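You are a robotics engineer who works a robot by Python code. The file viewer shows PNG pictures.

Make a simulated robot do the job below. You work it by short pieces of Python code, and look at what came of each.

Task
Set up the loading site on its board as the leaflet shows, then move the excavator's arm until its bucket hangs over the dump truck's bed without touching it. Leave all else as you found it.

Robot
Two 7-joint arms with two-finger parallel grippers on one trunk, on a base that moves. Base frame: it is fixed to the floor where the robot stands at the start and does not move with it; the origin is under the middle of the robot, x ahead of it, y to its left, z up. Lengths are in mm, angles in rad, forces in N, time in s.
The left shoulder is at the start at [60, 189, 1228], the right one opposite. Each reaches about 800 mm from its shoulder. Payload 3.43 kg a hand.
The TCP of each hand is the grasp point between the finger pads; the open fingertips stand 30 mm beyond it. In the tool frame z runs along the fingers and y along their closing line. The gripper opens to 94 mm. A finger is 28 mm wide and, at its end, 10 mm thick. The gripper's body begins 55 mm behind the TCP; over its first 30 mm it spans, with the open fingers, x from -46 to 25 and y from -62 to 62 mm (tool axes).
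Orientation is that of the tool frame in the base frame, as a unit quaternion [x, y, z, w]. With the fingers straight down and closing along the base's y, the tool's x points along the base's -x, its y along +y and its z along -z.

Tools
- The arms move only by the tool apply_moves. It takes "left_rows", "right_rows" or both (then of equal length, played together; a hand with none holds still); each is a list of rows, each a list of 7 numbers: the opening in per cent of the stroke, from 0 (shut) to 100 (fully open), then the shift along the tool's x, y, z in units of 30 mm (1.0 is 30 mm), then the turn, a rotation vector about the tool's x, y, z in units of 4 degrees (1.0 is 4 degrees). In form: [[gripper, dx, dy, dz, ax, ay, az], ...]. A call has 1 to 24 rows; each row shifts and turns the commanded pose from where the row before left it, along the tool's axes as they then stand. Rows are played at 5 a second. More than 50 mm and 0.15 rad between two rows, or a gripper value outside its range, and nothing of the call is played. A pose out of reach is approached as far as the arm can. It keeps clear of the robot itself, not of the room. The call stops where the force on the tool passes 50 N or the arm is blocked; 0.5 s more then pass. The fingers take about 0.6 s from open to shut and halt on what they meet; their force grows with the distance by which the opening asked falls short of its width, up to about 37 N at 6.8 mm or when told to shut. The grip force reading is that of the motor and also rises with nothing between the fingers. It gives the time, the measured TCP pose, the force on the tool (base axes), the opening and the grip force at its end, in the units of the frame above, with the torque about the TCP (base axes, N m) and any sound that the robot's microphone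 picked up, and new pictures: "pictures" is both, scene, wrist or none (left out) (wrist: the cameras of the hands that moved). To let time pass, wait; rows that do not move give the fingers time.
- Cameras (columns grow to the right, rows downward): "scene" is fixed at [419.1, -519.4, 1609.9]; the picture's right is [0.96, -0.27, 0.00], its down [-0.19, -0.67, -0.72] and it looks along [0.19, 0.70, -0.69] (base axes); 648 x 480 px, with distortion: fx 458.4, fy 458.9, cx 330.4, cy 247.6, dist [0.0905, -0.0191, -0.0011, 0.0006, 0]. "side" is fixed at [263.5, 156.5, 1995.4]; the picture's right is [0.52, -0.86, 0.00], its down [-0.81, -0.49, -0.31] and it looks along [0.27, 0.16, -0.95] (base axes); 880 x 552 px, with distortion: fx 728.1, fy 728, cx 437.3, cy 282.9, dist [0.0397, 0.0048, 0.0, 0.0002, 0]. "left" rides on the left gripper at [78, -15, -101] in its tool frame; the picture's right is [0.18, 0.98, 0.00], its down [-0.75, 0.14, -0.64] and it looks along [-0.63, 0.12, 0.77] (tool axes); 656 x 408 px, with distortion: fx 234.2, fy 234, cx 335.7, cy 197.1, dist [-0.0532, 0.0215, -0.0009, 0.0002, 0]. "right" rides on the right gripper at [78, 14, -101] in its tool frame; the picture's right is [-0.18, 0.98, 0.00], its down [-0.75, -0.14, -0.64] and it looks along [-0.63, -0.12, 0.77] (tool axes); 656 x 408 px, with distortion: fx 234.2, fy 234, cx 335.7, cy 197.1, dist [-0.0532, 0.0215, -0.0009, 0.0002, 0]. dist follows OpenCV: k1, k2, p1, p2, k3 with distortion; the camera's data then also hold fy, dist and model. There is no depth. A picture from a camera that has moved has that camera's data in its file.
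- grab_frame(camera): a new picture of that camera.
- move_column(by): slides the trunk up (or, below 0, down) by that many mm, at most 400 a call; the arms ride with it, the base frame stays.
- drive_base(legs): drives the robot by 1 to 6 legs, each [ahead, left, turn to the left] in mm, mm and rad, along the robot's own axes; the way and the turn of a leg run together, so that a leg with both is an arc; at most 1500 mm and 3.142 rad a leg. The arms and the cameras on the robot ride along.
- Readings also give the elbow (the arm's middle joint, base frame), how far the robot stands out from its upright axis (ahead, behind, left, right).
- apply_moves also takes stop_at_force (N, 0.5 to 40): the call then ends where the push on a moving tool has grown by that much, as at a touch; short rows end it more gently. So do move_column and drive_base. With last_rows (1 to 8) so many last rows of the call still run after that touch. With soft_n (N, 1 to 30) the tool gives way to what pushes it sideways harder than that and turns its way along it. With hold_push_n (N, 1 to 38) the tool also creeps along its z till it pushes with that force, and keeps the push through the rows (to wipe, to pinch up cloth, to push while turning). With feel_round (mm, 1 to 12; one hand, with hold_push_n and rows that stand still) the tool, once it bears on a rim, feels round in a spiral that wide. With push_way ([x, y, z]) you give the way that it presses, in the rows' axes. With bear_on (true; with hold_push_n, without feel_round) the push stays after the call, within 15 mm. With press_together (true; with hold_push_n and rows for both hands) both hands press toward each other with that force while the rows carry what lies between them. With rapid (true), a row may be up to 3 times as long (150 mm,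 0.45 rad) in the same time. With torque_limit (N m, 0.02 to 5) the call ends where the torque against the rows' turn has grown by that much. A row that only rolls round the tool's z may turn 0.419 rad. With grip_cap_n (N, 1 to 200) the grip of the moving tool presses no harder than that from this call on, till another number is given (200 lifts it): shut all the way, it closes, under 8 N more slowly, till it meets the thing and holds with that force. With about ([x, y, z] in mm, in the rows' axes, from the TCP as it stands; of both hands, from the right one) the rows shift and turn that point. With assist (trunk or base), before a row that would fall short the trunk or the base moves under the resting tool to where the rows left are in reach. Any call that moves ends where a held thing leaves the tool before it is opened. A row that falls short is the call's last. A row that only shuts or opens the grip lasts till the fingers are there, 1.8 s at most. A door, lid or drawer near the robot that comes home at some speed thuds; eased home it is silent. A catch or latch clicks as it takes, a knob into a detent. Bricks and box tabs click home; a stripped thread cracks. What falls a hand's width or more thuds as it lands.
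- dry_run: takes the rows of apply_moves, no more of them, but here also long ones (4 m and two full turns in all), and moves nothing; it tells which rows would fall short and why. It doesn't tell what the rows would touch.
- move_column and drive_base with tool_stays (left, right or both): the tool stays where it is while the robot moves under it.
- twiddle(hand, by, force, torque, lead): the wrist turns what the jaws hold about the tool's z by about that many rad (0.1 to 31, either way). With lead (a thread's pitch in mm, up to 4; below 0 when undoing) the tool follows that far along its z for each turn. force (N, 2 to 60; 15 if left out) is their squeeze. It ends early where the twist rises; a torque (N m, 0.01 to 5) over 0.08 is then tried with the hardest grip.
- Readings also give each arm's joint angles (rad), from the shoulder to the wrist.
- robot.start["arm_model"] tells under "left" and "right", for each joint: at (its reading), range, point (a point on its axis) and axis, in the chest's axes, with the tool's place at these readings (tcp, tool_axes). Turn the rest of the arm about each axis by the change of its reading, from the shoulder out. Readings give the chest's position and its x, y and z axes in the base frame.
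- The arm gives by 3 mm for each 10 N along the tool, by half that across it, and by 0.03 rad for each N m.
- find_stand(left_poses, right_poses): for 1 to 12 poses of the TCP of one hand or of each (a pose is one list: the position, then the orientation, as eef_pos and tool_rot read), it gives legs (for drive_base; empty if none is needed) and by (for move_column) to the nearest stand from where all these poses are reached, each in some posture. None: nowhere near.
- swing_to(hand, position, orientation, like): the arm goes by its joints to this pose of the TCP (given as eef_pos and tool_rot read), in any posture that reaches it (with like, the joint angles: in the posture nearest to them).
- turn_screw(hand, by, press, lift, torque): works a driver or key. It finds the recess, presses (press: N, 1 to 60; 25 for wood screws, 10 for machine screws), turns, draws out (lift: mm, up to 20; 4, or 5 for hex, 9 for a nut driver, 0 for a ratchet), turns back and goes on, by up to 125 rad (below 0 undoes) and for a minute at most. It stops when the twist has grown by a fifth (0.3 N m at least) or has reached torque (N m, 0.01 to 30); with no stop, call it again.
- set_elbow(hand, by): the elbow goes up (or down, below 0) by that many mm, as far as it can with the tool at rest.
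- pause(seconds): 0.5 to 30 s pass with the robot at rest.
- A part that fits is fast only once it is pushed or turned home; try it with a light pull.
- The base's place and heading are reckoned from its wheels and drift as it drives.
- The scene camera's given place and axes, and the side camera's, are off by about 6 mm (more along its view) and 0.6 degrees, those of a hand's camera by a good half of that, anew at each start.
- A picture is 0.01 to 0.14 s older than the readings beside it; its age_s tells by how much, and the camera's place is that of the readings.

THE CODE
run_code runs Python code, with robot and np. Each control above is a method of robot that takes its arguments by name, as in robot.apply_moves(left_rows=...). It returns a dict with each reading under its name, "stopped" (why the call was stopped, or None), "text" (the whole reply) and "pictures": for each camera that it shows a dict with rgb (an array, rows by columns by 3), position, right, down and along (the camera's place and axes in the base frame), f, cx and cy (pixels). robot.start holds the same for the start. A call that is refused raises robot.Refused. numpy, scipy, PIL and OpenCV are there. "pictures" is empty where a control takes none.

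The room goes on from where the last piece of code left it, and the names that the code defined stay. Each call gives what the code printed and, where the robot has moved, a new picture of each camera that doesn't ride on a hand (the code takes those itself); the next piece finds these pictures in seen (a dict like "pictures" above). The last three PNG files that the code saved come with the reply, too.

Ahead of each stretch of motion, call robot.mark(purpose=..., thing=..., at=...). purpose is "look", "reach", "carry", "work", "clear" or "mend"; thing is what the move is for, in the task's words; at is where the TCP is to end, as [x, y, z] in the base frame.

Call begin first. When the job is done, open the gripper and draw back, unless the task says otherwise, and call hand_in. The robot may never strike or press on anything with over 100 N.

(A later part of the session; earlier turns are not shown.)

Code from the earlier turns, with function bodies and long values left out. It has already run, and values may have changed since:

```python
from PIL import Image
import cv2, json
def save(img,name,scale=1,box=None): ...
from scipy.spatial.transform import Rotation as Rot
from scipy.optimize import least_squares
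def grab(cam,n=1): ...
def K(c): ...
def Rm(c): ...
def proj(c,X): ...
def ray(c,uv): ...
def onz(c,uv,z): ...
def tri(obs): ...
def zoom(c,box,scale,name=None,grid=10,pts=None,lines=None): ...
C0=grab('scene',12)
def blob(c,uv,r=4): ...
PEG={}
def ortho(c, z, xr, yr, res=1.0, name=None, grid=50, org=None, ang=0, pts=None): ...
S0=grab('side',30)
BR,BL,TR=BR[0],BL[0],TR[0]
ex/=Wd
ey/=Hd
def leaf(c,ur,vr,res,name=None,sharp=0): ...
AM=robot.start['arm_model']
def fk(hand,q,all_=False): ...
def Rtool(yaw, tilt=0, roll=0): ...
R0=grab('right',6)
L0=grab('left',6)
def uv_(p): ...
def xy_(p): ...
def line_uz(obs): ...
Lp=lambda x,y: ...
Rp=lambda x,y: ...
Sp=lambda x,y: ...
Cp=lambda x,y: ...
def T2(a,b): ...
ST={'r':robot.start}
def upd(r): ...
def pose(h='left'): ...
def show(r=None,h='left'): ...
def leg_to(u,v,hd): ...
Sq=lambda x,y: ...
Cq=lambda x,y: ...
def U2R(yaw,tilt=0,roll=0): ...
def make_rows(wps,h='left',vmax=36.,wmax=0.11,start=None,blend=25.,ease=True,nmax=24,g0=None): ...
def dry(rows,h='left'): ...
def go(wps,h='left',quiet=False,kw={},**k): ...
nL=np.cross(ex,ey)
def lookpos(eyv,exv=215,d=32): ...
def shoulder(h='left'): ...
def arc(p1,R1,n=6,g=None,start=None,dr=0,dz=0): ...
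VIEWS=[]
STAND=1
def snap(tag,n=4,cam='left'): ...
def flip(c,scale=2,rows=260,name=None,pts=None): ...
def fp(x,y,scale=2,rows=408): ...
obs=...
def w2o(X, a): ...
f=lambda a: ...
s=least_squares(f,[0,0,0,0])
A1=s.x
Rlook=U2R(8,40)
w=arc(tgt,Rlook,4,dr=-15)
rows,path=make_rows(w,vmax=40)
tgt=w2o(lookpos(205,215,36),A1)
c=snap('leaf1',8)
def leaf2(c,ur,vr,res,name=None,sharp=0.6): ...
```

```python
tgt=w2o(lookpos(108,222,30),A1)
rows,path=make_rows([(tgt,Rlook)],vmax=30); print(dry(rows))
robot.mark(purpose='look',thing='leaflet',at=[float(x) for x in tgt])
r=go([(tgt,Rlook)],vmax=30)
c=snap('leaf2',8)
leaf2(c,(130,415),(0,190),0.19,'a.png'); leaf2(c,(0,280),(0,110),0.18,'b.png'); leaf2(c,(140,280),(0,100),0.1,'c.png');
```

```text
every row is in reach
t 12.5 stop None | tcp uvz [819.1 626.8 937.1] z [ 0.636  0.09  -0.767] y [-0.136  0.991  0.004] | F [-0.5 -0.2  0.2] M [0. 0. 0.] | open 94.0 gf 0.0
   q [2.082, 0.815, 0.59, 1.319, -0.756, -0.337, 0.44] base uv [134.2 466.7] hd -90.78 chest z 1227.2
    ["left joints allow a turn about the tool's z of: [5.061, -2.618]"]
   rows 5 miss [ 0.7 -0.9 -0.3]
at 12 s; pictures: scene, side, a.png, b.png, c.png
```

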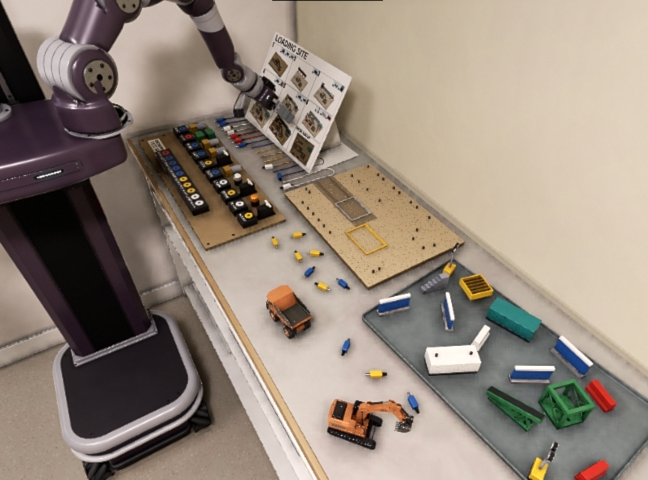

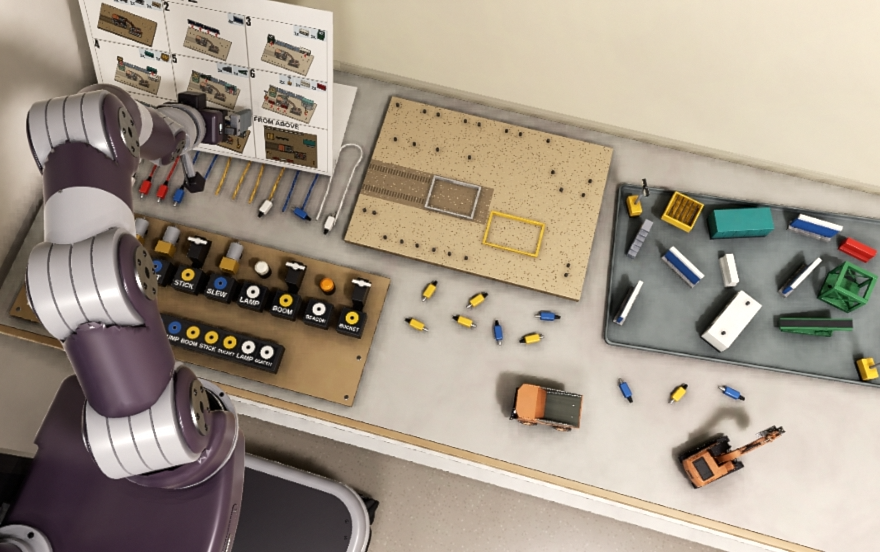

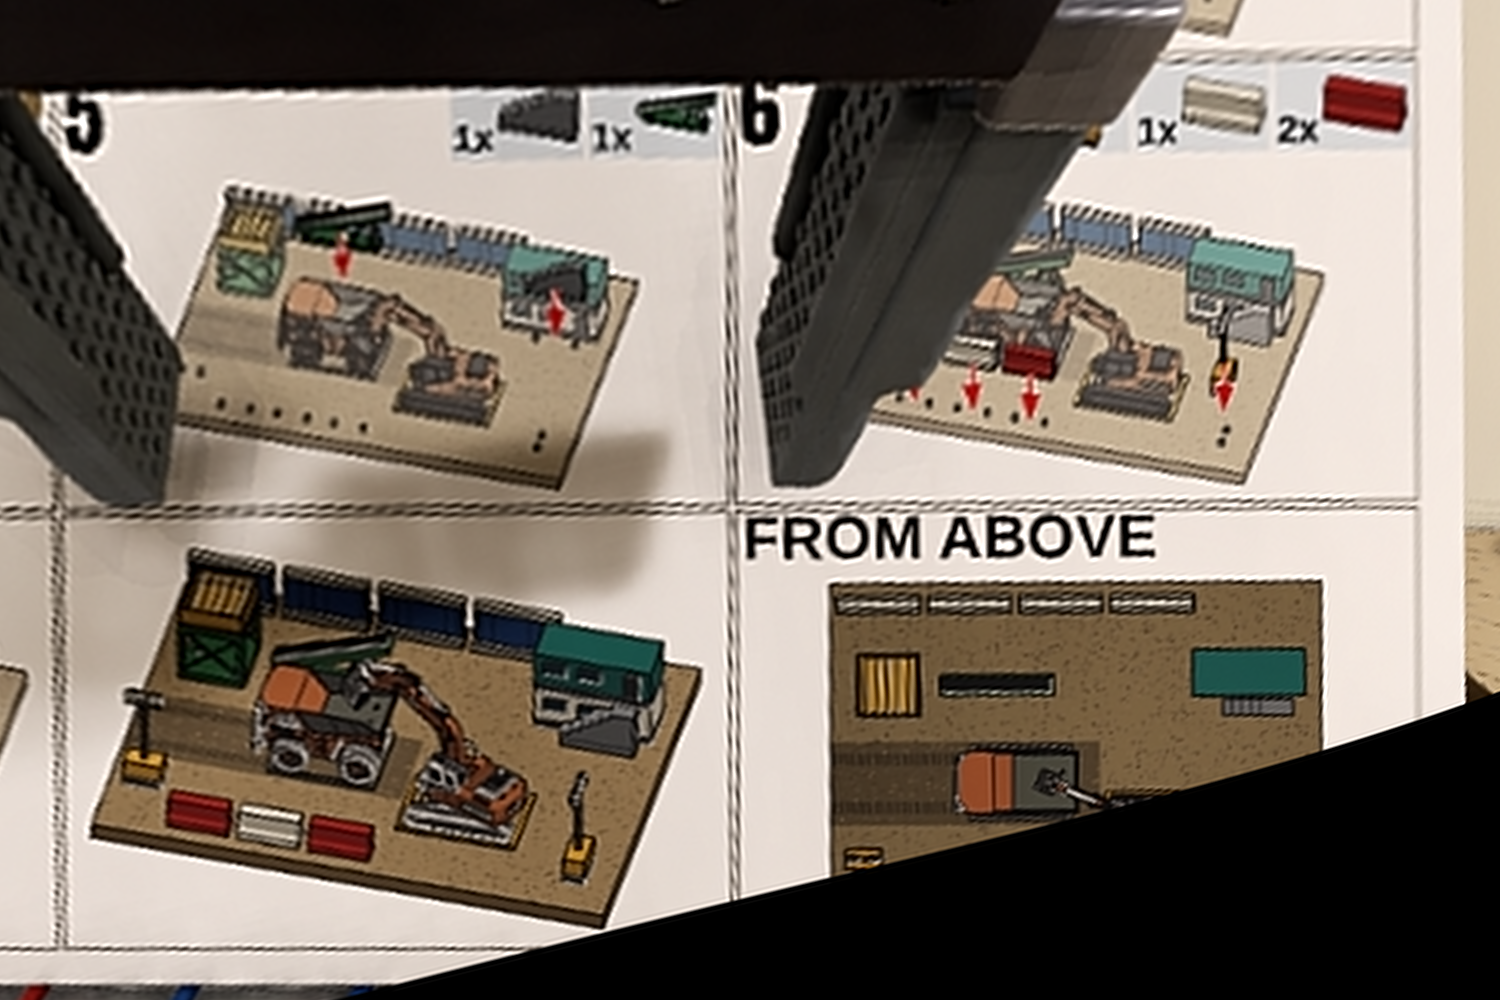

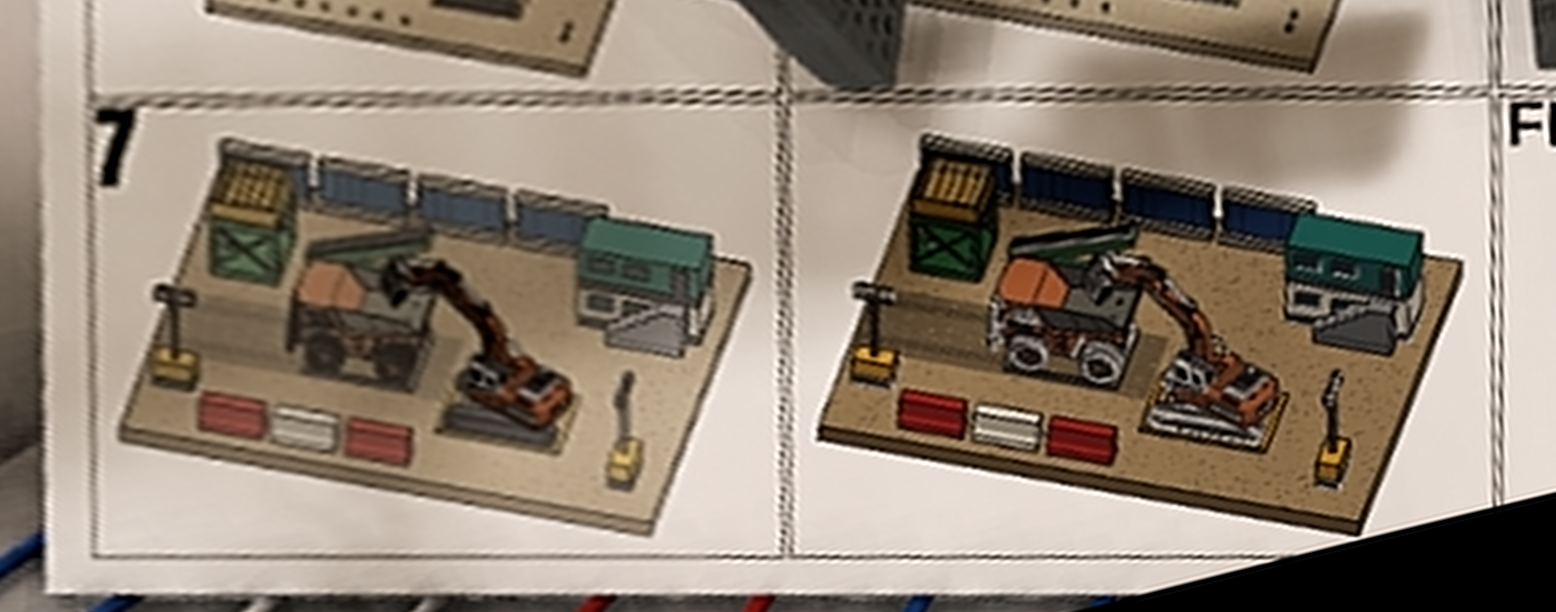

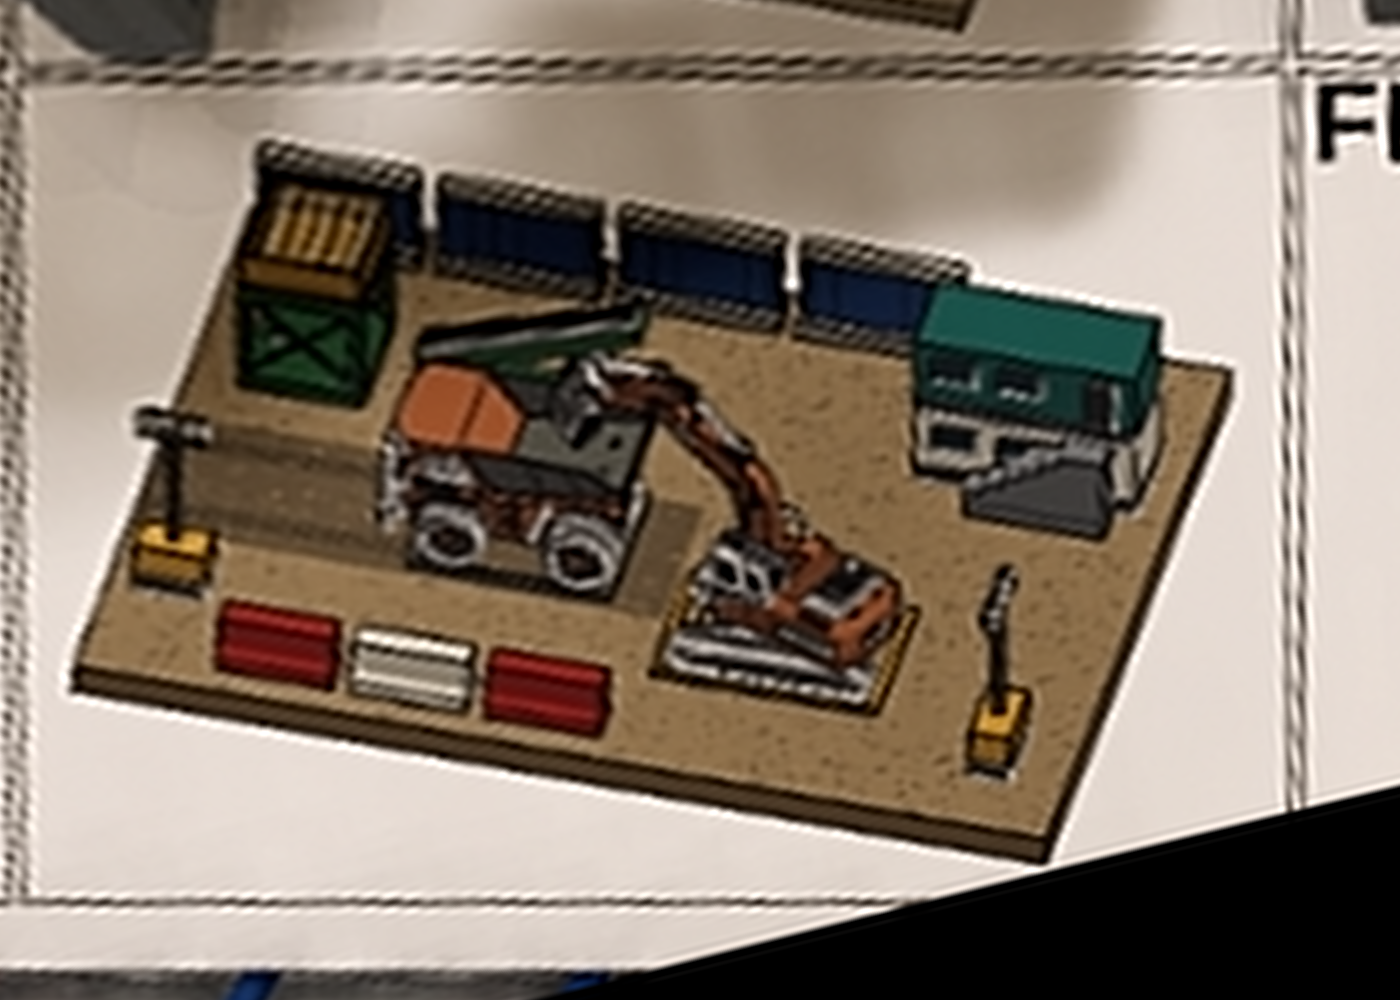

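```python
tgt=w2o(lookpos(78,335,26),A1)
Rl2=U2R(6,43)
rows,path=make_rows([(tgt,Rl2)],vmax=30); print(dry(rows), uv_(tgt+Rl2.apply([78,-15,-101])))
robot.mark(purpose='look',thing='leaflet',at=[float(x) for x in tgt])
r=go([(tgt,Rl2)],vmax=30)
c2=VIEWS[-1]
c=snap('leaf3',8)
leaf2(c,(270,410),(0,100),0.1,'a.png'); leaf2(c,(270,410),(90,170),0.1,'b.png')
o=[leaf2(c2,(146,170),(32,66),0.05),leaf2(c2,(228,252),(16,50),0.05),leaf2(VIEWS[1],(325,349),(156,190),0.05)]
Image.fromarray(np.hstack([x[:680,:480] for x in o])).save('c.png')
```

```text
every row is in reach [692.47927516 486.24609245 929.28767488]
t 14.2 stop None | tcp uvz [815.8 512.8 910.7] z [ 0.675  0.077 -0.733] y [-0.113  0.994  0.   ] | F [-0.6  0.6  0.6] M [-0.01  0.   -0.02] | open 94.0 gf 0.0
   q [1.831, 0.714, 0.857, 1.304, -0.202, -0.485, 0.079] base uv [134.2 466.7] hd -90.78 chest z 1227.2
    ["left joints allow a turn about the tool's z of: [3.142, -2.793]"]
   rows 6 miss [-0.3 -1.6  2.1]
at 14 s; pictures: scene, side, a.png, b.png, c.png
```

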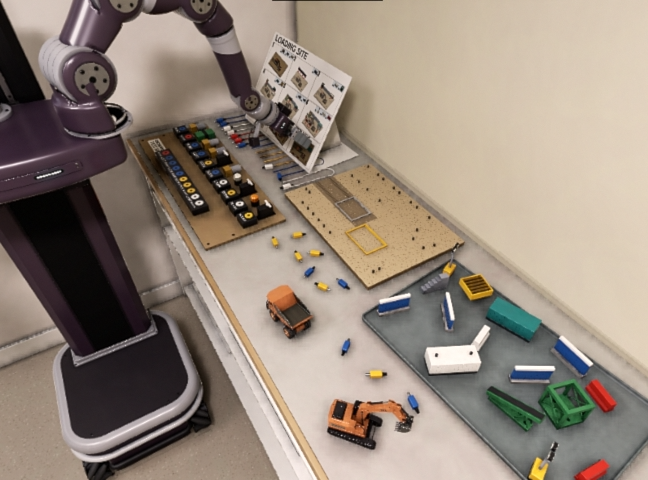

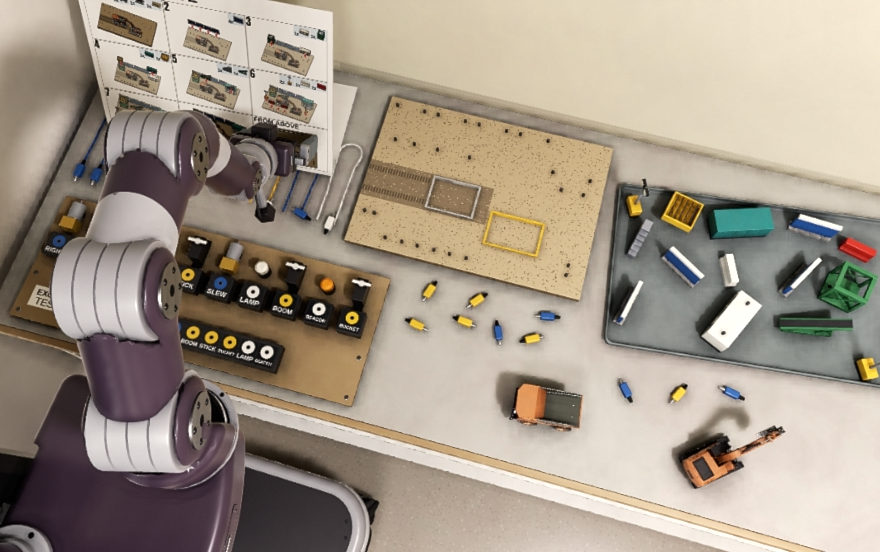

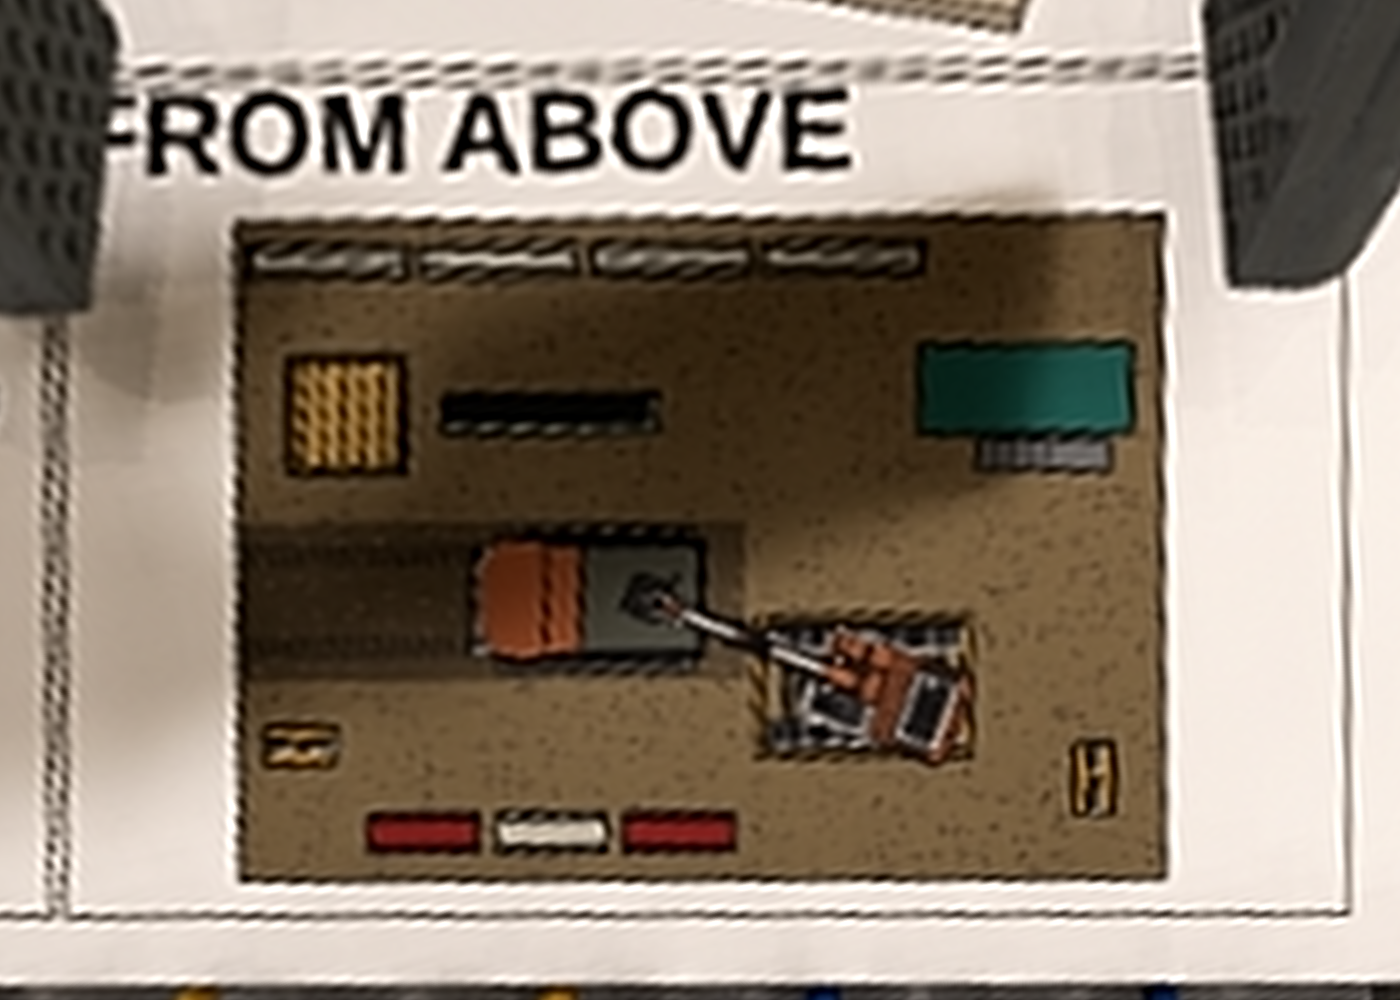

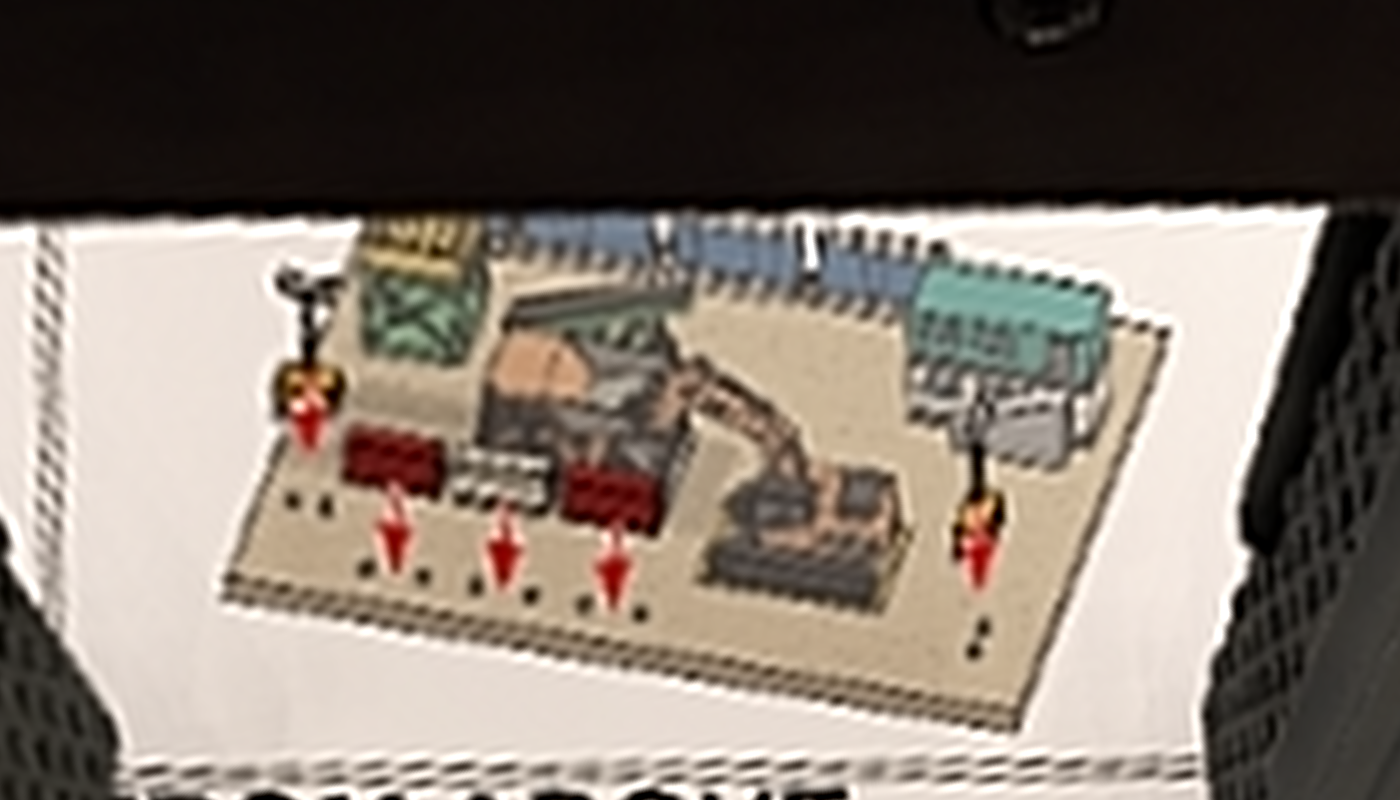

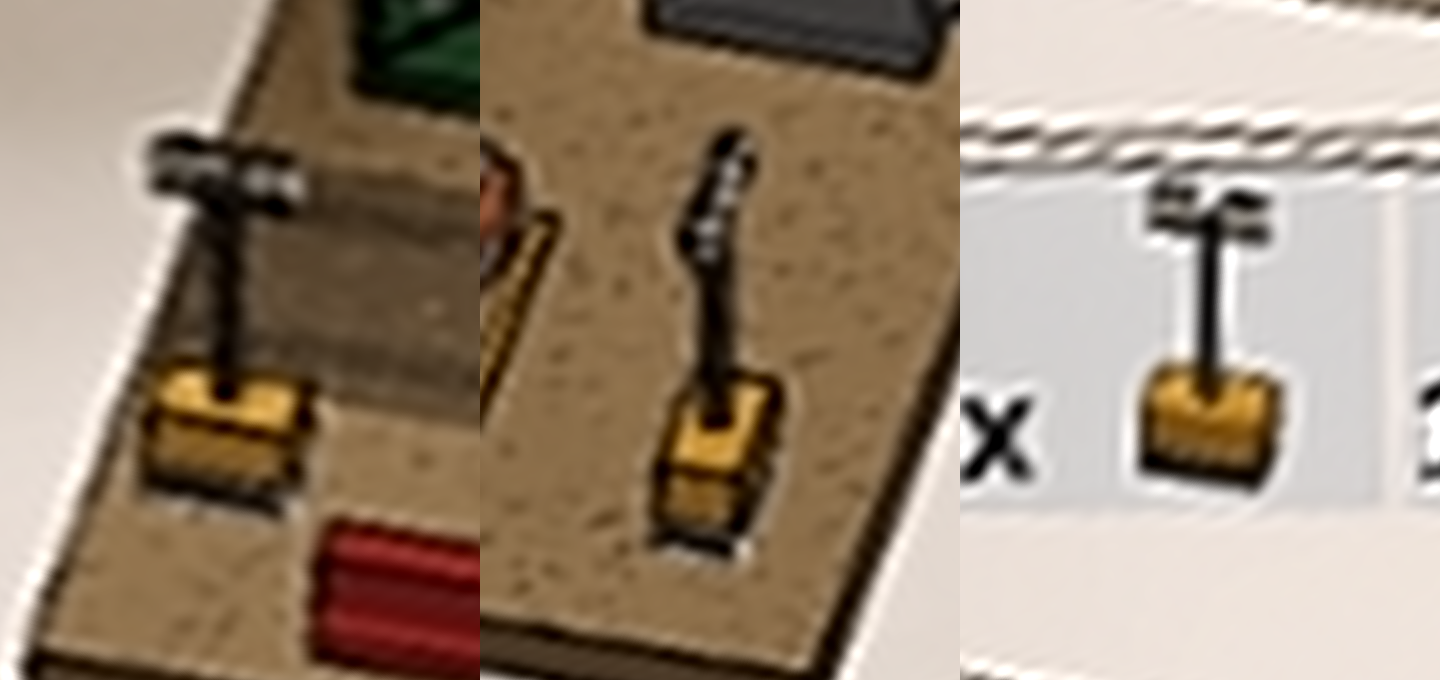

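```python
S1=grab('side',12); C1=grab('scene',12)
a=zoom(S1,(665,405,800,500),7,grid=10); b=zoom(S1,(500,370,600,465),7,grid=10)
Image.fromarray(np.hstack([a,b])).save('a.png')
a=zoom(C1,(315,380,425,460),8.5,grid=10); b=zoom(C1,(255,270,330,350),8.5,grid=10)
Image.fromarray(np.hstack([a,b])).save('b.png')
a=zoom(L0,(315,115,420,200),7,grid=0)[::-1,::-1]; b=zoom(R0,(535,130,656,215),7,grid=0)[::-1,::-1]
Image.fromarray(np.hstack([a,b])).save('c.png')
for nm,ss,cs2 in [('grey',[(447,409),(652,460),(616,597),(407,545)],[(511,270),(617,371),(499,424),(391,316)]),('yellow',[(708,569),(941,627),(906,768),(665,708)],[(586,450),(724,585),(595,642),(459,502)])]:
    q=np.array([uv_(tri([(S0,np.array(a)/4.5+[335,85]),(C0,np.array(b)/6.5+[275,155])])[0]) for a,b in zip(ss,cs2)]); print(nm,q.round(1).tolist(),q.mean(0).round(1))
```

```text
grey [[863.4, 237.3, 813.6], [860.8, 152.9, 817.2], [801.2, 152.3, 815.2], [801.8, 237.1, 814.1]] [831.8 194.9 815. ]
yellow [[822.4, 120.5, 814.8], [822.5, 27.1, 814.3], [761.9, 27.4, 814.3], [762.2, 122.6, 813.0]] [792.3  74.4 814.1]
at 14 s; pictures: a.png, b.png, c.png
```

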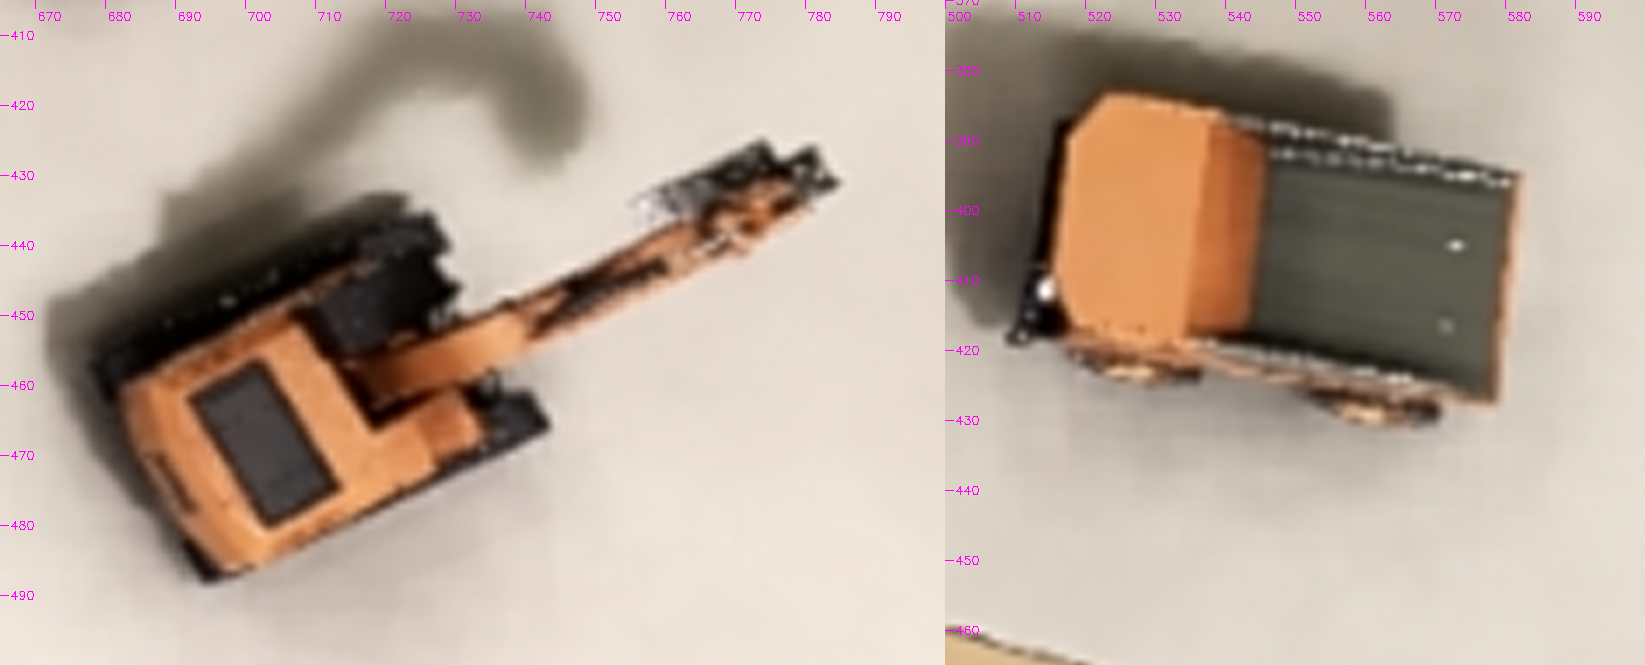

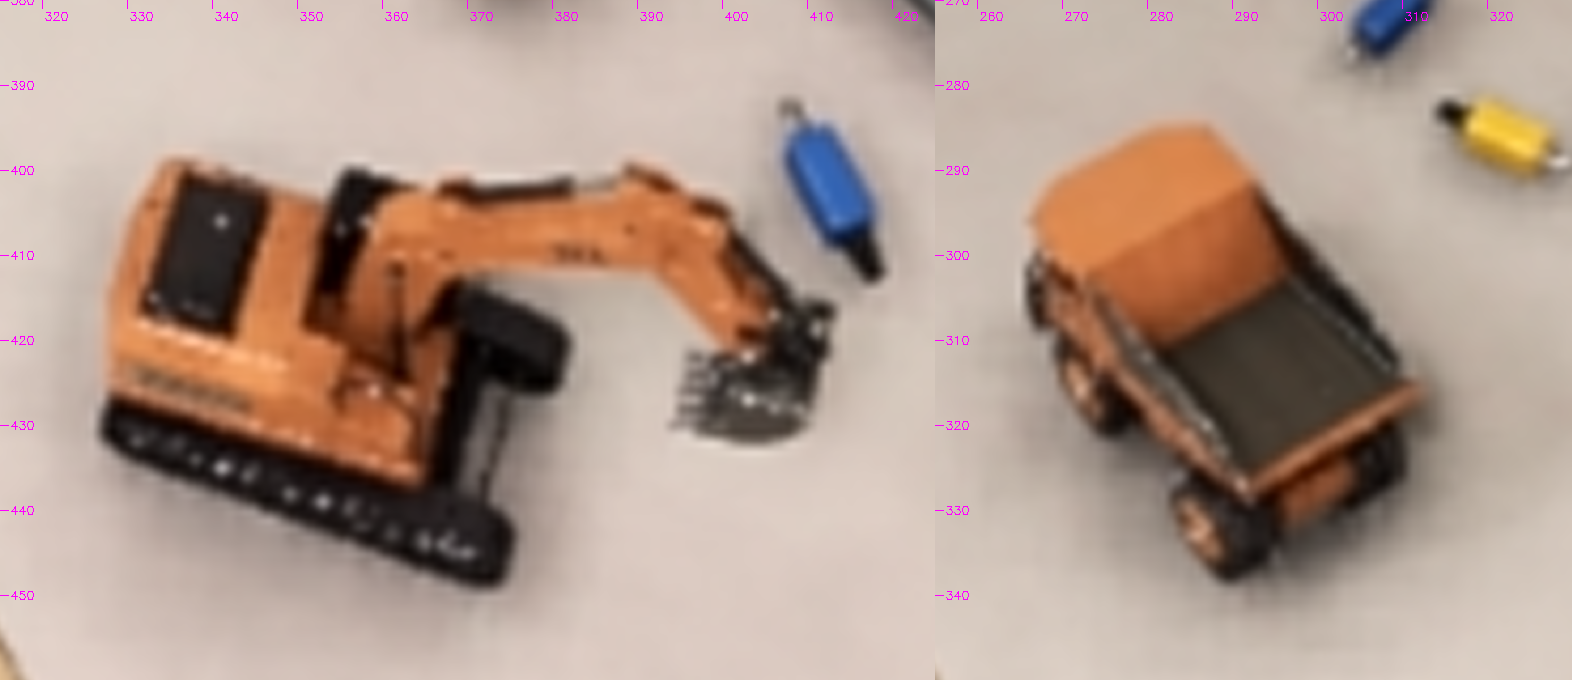

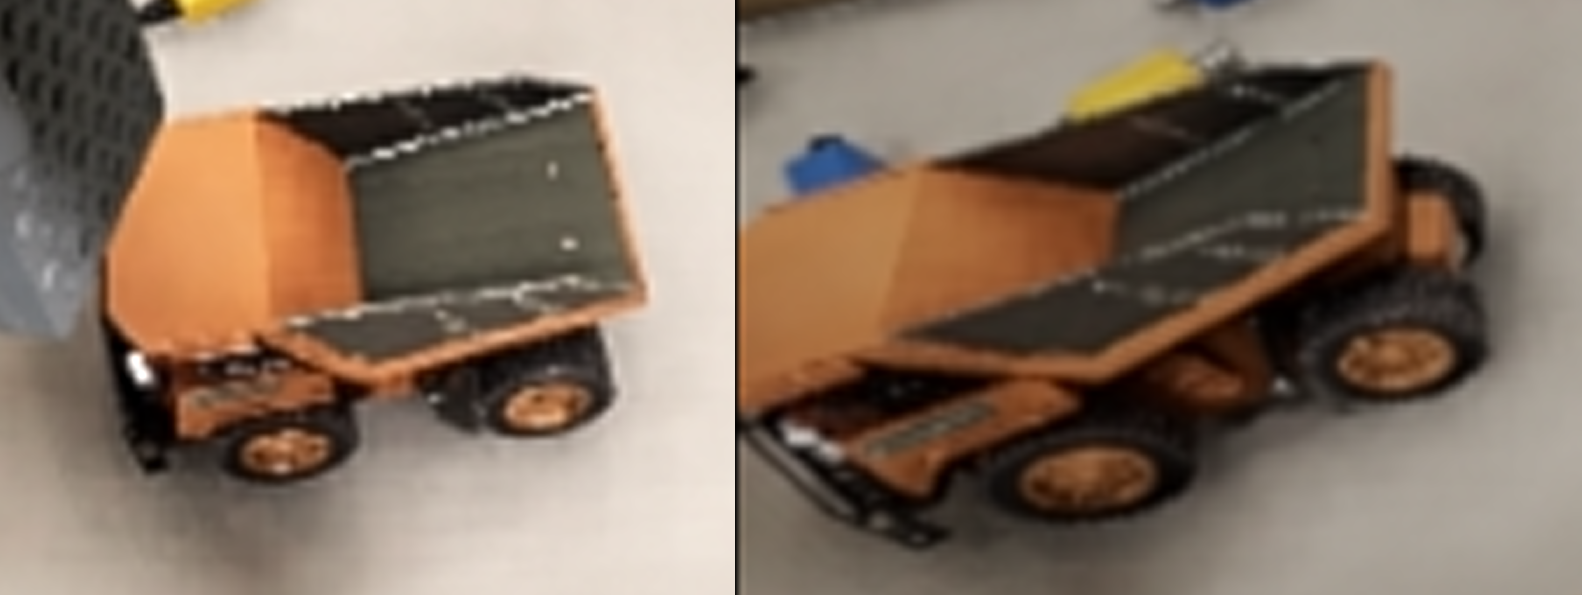

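```python
sE=lambda x,y:np.array([665+x/7,405+y/7]); sT_=lambda x,y:np.array([500+(x-945)/7,370+y/7])
cE=lambda x,y:np.array([315+x/8.5,380+y/8.5]); cT_=lambda x,y:np.array([255+(x-935)/8.5,270+y/8.5])
lT=lambda x,y:np.array([315+(734-x)/7,115+(594-y)/7]); rT=lambda x,y:np.array([535+(735+846-x)/7,130+(594-y)/7])
def T3(n,*o):
    X,e=tri(list(o)); print(n,uv_(X).round(1),np.abs(e).max()); return X
T3('bed rear far',(S1,sT_(1521,173)),(C1,cT_(1425,392)))
T3('bed rear near',(S1,sT_(1497,404)),(C1,cT_(1248,495)))
T3('canopy rear far',(S1,sT_(1213,113)),(C1,cT_(1257,182)))
T3('canopy rear near',(S1,sT_(1185,340)),(C1,cT_(1084,275)))
T3('floor front far',(S1,sT_(1268,152)),(C1,cT_(1291,277)))
T3('rear hub',(S1,sT_(1373,412)),(C1,cT_(1199,532)))
T3('front hub',(S1,sT_(1132,374)),(C1,cT_(1081,384)))
print('hand cams')
T3('bed rear far',(L0,lT(600,87)),(R0,rT(1385,60)))
T3('bed rear near',(L0,lT(648,295)),(R0,rT(1385,215)))
T3('canopy rear far',(L0,lT(254,112)),(R0,rT(918,165)))
T3('rear hub',(L0,lT(543,403)),(R0,rT(1397,358)))
T3('front hub',(L0,lT(286,450)),(R0,rT(1090,476)))
T3('bumper',(L0,lT(152,465)),(R0,rT(930,542)))
print('excavator')
T3('hood RL',(S1,sE(187,397)),(C1,cE(183,172)))
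T3('hood FL',(S1,sE(259,358)),(C1,cE(270,195)))
T3('hood FR',(S1,sE(342,490)),(C1,cE(232,338)))
T3('hood RR',(S1,sE(270,530)),(C1,cE(140,315)))
T3('track FR',(S1,sE(550,428)),(C1,cE(507,555)))
T3('track FL',(S1,sE(430,212)),(C1,cE(570,335)))
T3('track RR',(S1,sE(208,585)),(C1,cE(102,425)))
T3('body FR',(S1,sE(484,440)),(C1,cE(424,465)))
T3('boom knee',(S1,sE(500,328)),(C1,cE(405,200)))
T3('stick top',(S1,sE(718,240)),(C1,cE(632,168)))
T3('bucket link',(S1,sE(822,168)),(C1,cE(825,320)))
T3('teeth',(S1,sE(630,203)),(C1,cE(685,358)))
```

```text
bed rear far [539.8 -92.3 847.2] 1.06
bed rear near [488.1 -97.2 848. ] 0.97
canopy rear far [532.1 -21.4 860. ] 1.14
canopy rear near [481.3 -26.3 860.9] 1.15
floor front far [531.6 -37.3 839. ] 0.84
rear hub [484.3 -75.8 811.3] 1.41
front hub [478.6 -20.7 813.3] 1.03
hand cams
bed rear far [540.8 -91.2 851.2] 1.03
bed rear near [490.1 -95.8 850.1] 1.32
canopy rear far [531.9 -19.9 863.3] 1.21
rear hub [487.6 -74.1 813.1] 1.17
front hub [481.3 -20.6 814.3] 1.32
bumper [482.    8.  810.2] 1.12
excavator
hood RL [ 484.  -273.8  843.9] 0.92
hood FL [ 496.6 -287.6  844. ] 0.81
hood FR [ 473.5 -308.9  843.6] 0.87
hood RR [ 460.6 -295.1  843.6] 1.16
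track FR [ 505.  -362.4  811.3] 0.37
track FL [ 545.2 -331.4  807.9] 0.9
track RR [ 450.8 -295.6  806.8] 0.97
body FR [ 496.4 -343.7  825.4] 0.17
boom knee [ 507.  -320.9  887.4] 1.8
stick top [ 533.4 -350.6  919.2] 0.07
bucket link [ 560.1 -382.1  887.2] 0.63
teeth [ 550.1 -360.2  844.5] 1.43
at 14 s; pictures: none, as the robot has not moved
```

```python
def W(u,v,z): return w2o(xy_([u,v,z]),A1)
def RW(yaw,tilt=0,roll=0): return Rot.from_euler('z',A1[2])*U2R(yaw,tilt,roll)
w1=[(W(745,440,935),RW(-8,30),95),(W(700,300,940),RW(-35,17),90)]
w2=[(W(590,100,935),RW(-68,4),86),(W(503,12,925),RW(-84.3,0),84)]
rows,path=make_rows(w1+w2,vmax=42); print(dry(rows))
robot.mark(purpose='reach',thing='dump truck',at=[float(x) for x in W(507,-30,858)])
r=go(w1,vmax=40); c=snap('to truck 1'); a=flip(c,2,260)
r=go(w2,vmax=40); c=snap('to truck 2'); b=flip(c,2,260)
Image.fromarray(np.vstack([a,b])).save('a.png')
```

```text
left hand would fall short: row 14, 15, 16, 17, 18 (row 14: joint 5 at its end (1 is at the shoulder); short by 25.0 mm and 0.07 rad; another posture of the arm reaches the last pose; with assist the robot looks for a place from which the rows are in reach)
t 16.5 stop None | tcp uvz [705.2 315.9 942.4] z [ 0.252 -0.167 -0.953] y [0.554 0.832 0.001] | F [ 0.4  0.6 -0.6] M [-0.02  0.01  0.02] | open 85.0 gf 0.0
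   q [1.414, 0.654, 0.424, 1.871, -0.951, -0.152, 0.539] base uv [134.2 466.7] hd -90.78 chest z 1227.5
    ["left joints allow a turn about the tool's z of: [5.411, -2.618]"]
   rows 9 miss [-2.1 -0.3 -0.6]
t 19.8 stop None | tcp uvz [614.8 147.1 937.5] z [ 0.048 -0.093 -0.995] y [ 0.881  0.473 -0.001] | F [-0.1 -0.6 -0.4] M [ 0.01 -0.   -0.02] | open 80.8 gf 0.0
   q [0.881, 1.016, -0.213, 2.101, -2.869, -0.143, 2.496] base uv [134.2 466.7] hd -90.78 chest z 1228.2
    ['left hand out of reach, approached as far as the arm can: row 6 (row 6: joint 5 at its end (1 is at the shoulder); short by 25.0 mm and 0.07 rad)', "left joints allow a turn about the tool's z of: [5.411, -0.524]"]
   rows 10 miss [ 98.5 122.9   9.5]
at 20 s; pictures: scene, side, a.png
```

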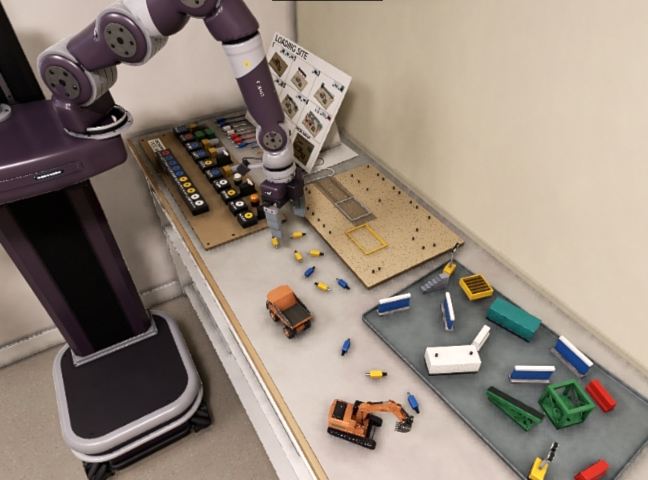

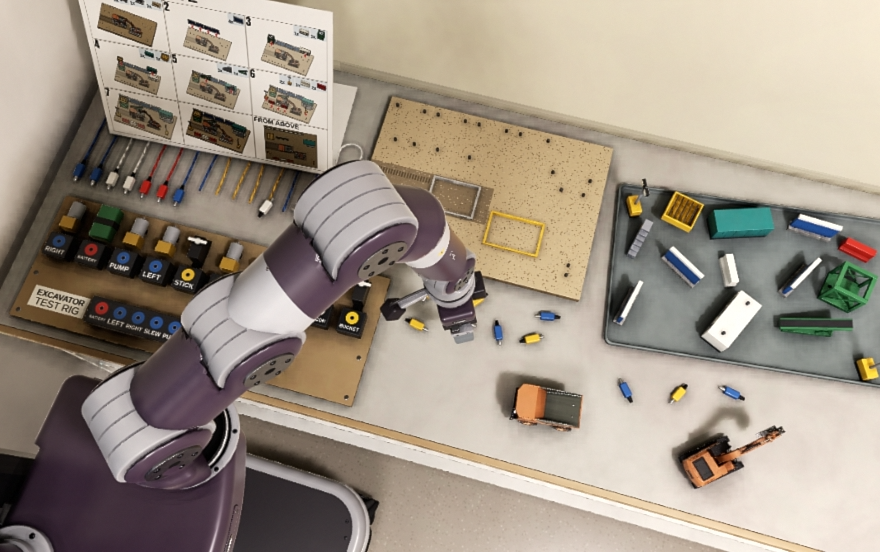

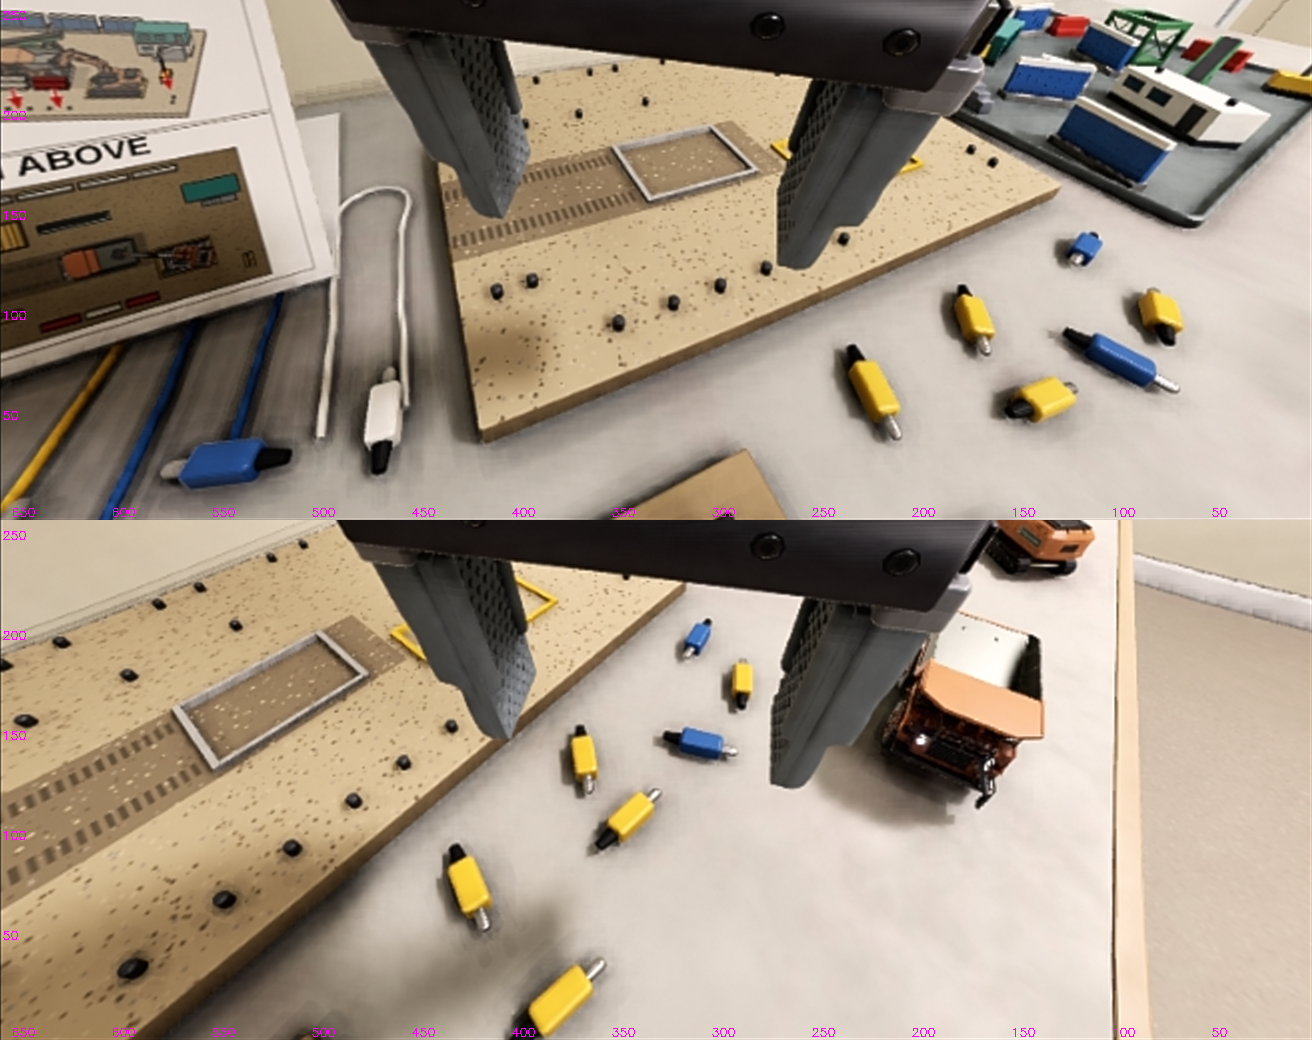

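```python
RNG=np.array(AM['left']['range'])
def chest(r=None):
    r=r or ST['r']; A=np.array(r['chest axes']).T; u,s,vt=np.linalg.svd(A); return np.array(r['chest position']),u@vt
def ik(p,R_,seed,ch=None,w=0.02):
    c0,A=ch or chest(); pl=A.T@(np.asarray(p)-c0); Rl=A.T@R_.as_matrix(); seed=np.array(seed,float)
    def f(q):
        a,b=fk('left',q); return np.r_[(a-pl),300*Rot.from_matrix(b@Rl.T).as_rotvec(),w*10*(q-seed)]
    s=least_squares(f,np.clip(seed,RNG[:,0]+1e-3,RNG[:,1]-1e-3),bounds=(RNG[:,0],RNG[:,1]))
    return s.x,np.linalg.norm(s.fun[:6])
pg=W(503,12,925); Rg=RW(-84.3,0)
q,e=ik(pg,Rg,[0.4,0.9,0.7,1.1,0,0.45,0.3]); print(q.round(2),e)
q0=np.array(ST['r']['left_joint angles']); c0,A=chest()
for f in np.linspace(0,1,7):
    a,b=fk('left',q0+f*(q-q0)); print(uv_(c0+A@a).round(),uv_(A@b[:,2]).round(2))
robot.mark(purpose='reach',thing='dump truck',at=[float(x) for x in W(507,-30,858)])
r=upd(robot.swing_to(hand='left',position=[float(x) for x in pg],orientation=[float(x) for x in Rg.as_quat()],like=[float(x) for x in q])); show()
c=snap('truck pre'); flip(c,2.2,260,'a.png');
```

```text
[ 0.48  0.68  0.69  1.24 -0.    0.53 -0.35] 0.00022786738527420737
[615. 149. 938.] [ 0.05 -0.09 -0.99]
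[635. 100. 943.] [ 0.17 -0.2  -0.97]
[650.  69. 949.] [ 0.29 -0.21 -0.93]
[651.  55. 950.] [ 0.36 -0.15 -0.92]
[629.  50. 944.] [ 0.34 -0.06 -0.94]
[583.  43. 934.] [ 0.21  0.01 -0.98]
[516.  24. 928.] [ 0.  0. -1.]
t 23.3 stop None | tcp uvz [515.9  24.4 927.9] z [ 0.003  0.003 -1.   ] y [0.993 0.12  0.003] | F [ 0.4  0.1 -0.1] M [ 0.02 -0.02  0.06] | open 80.8 gf 0.1
   q [0.483, 1.11, -0.216, 1.838, -0.007, 0.41, -0.344] base uv [134.2 466.7] hd -90.78 chest z 1224.5
at 23 s; pictures: scene, side, a.png
```

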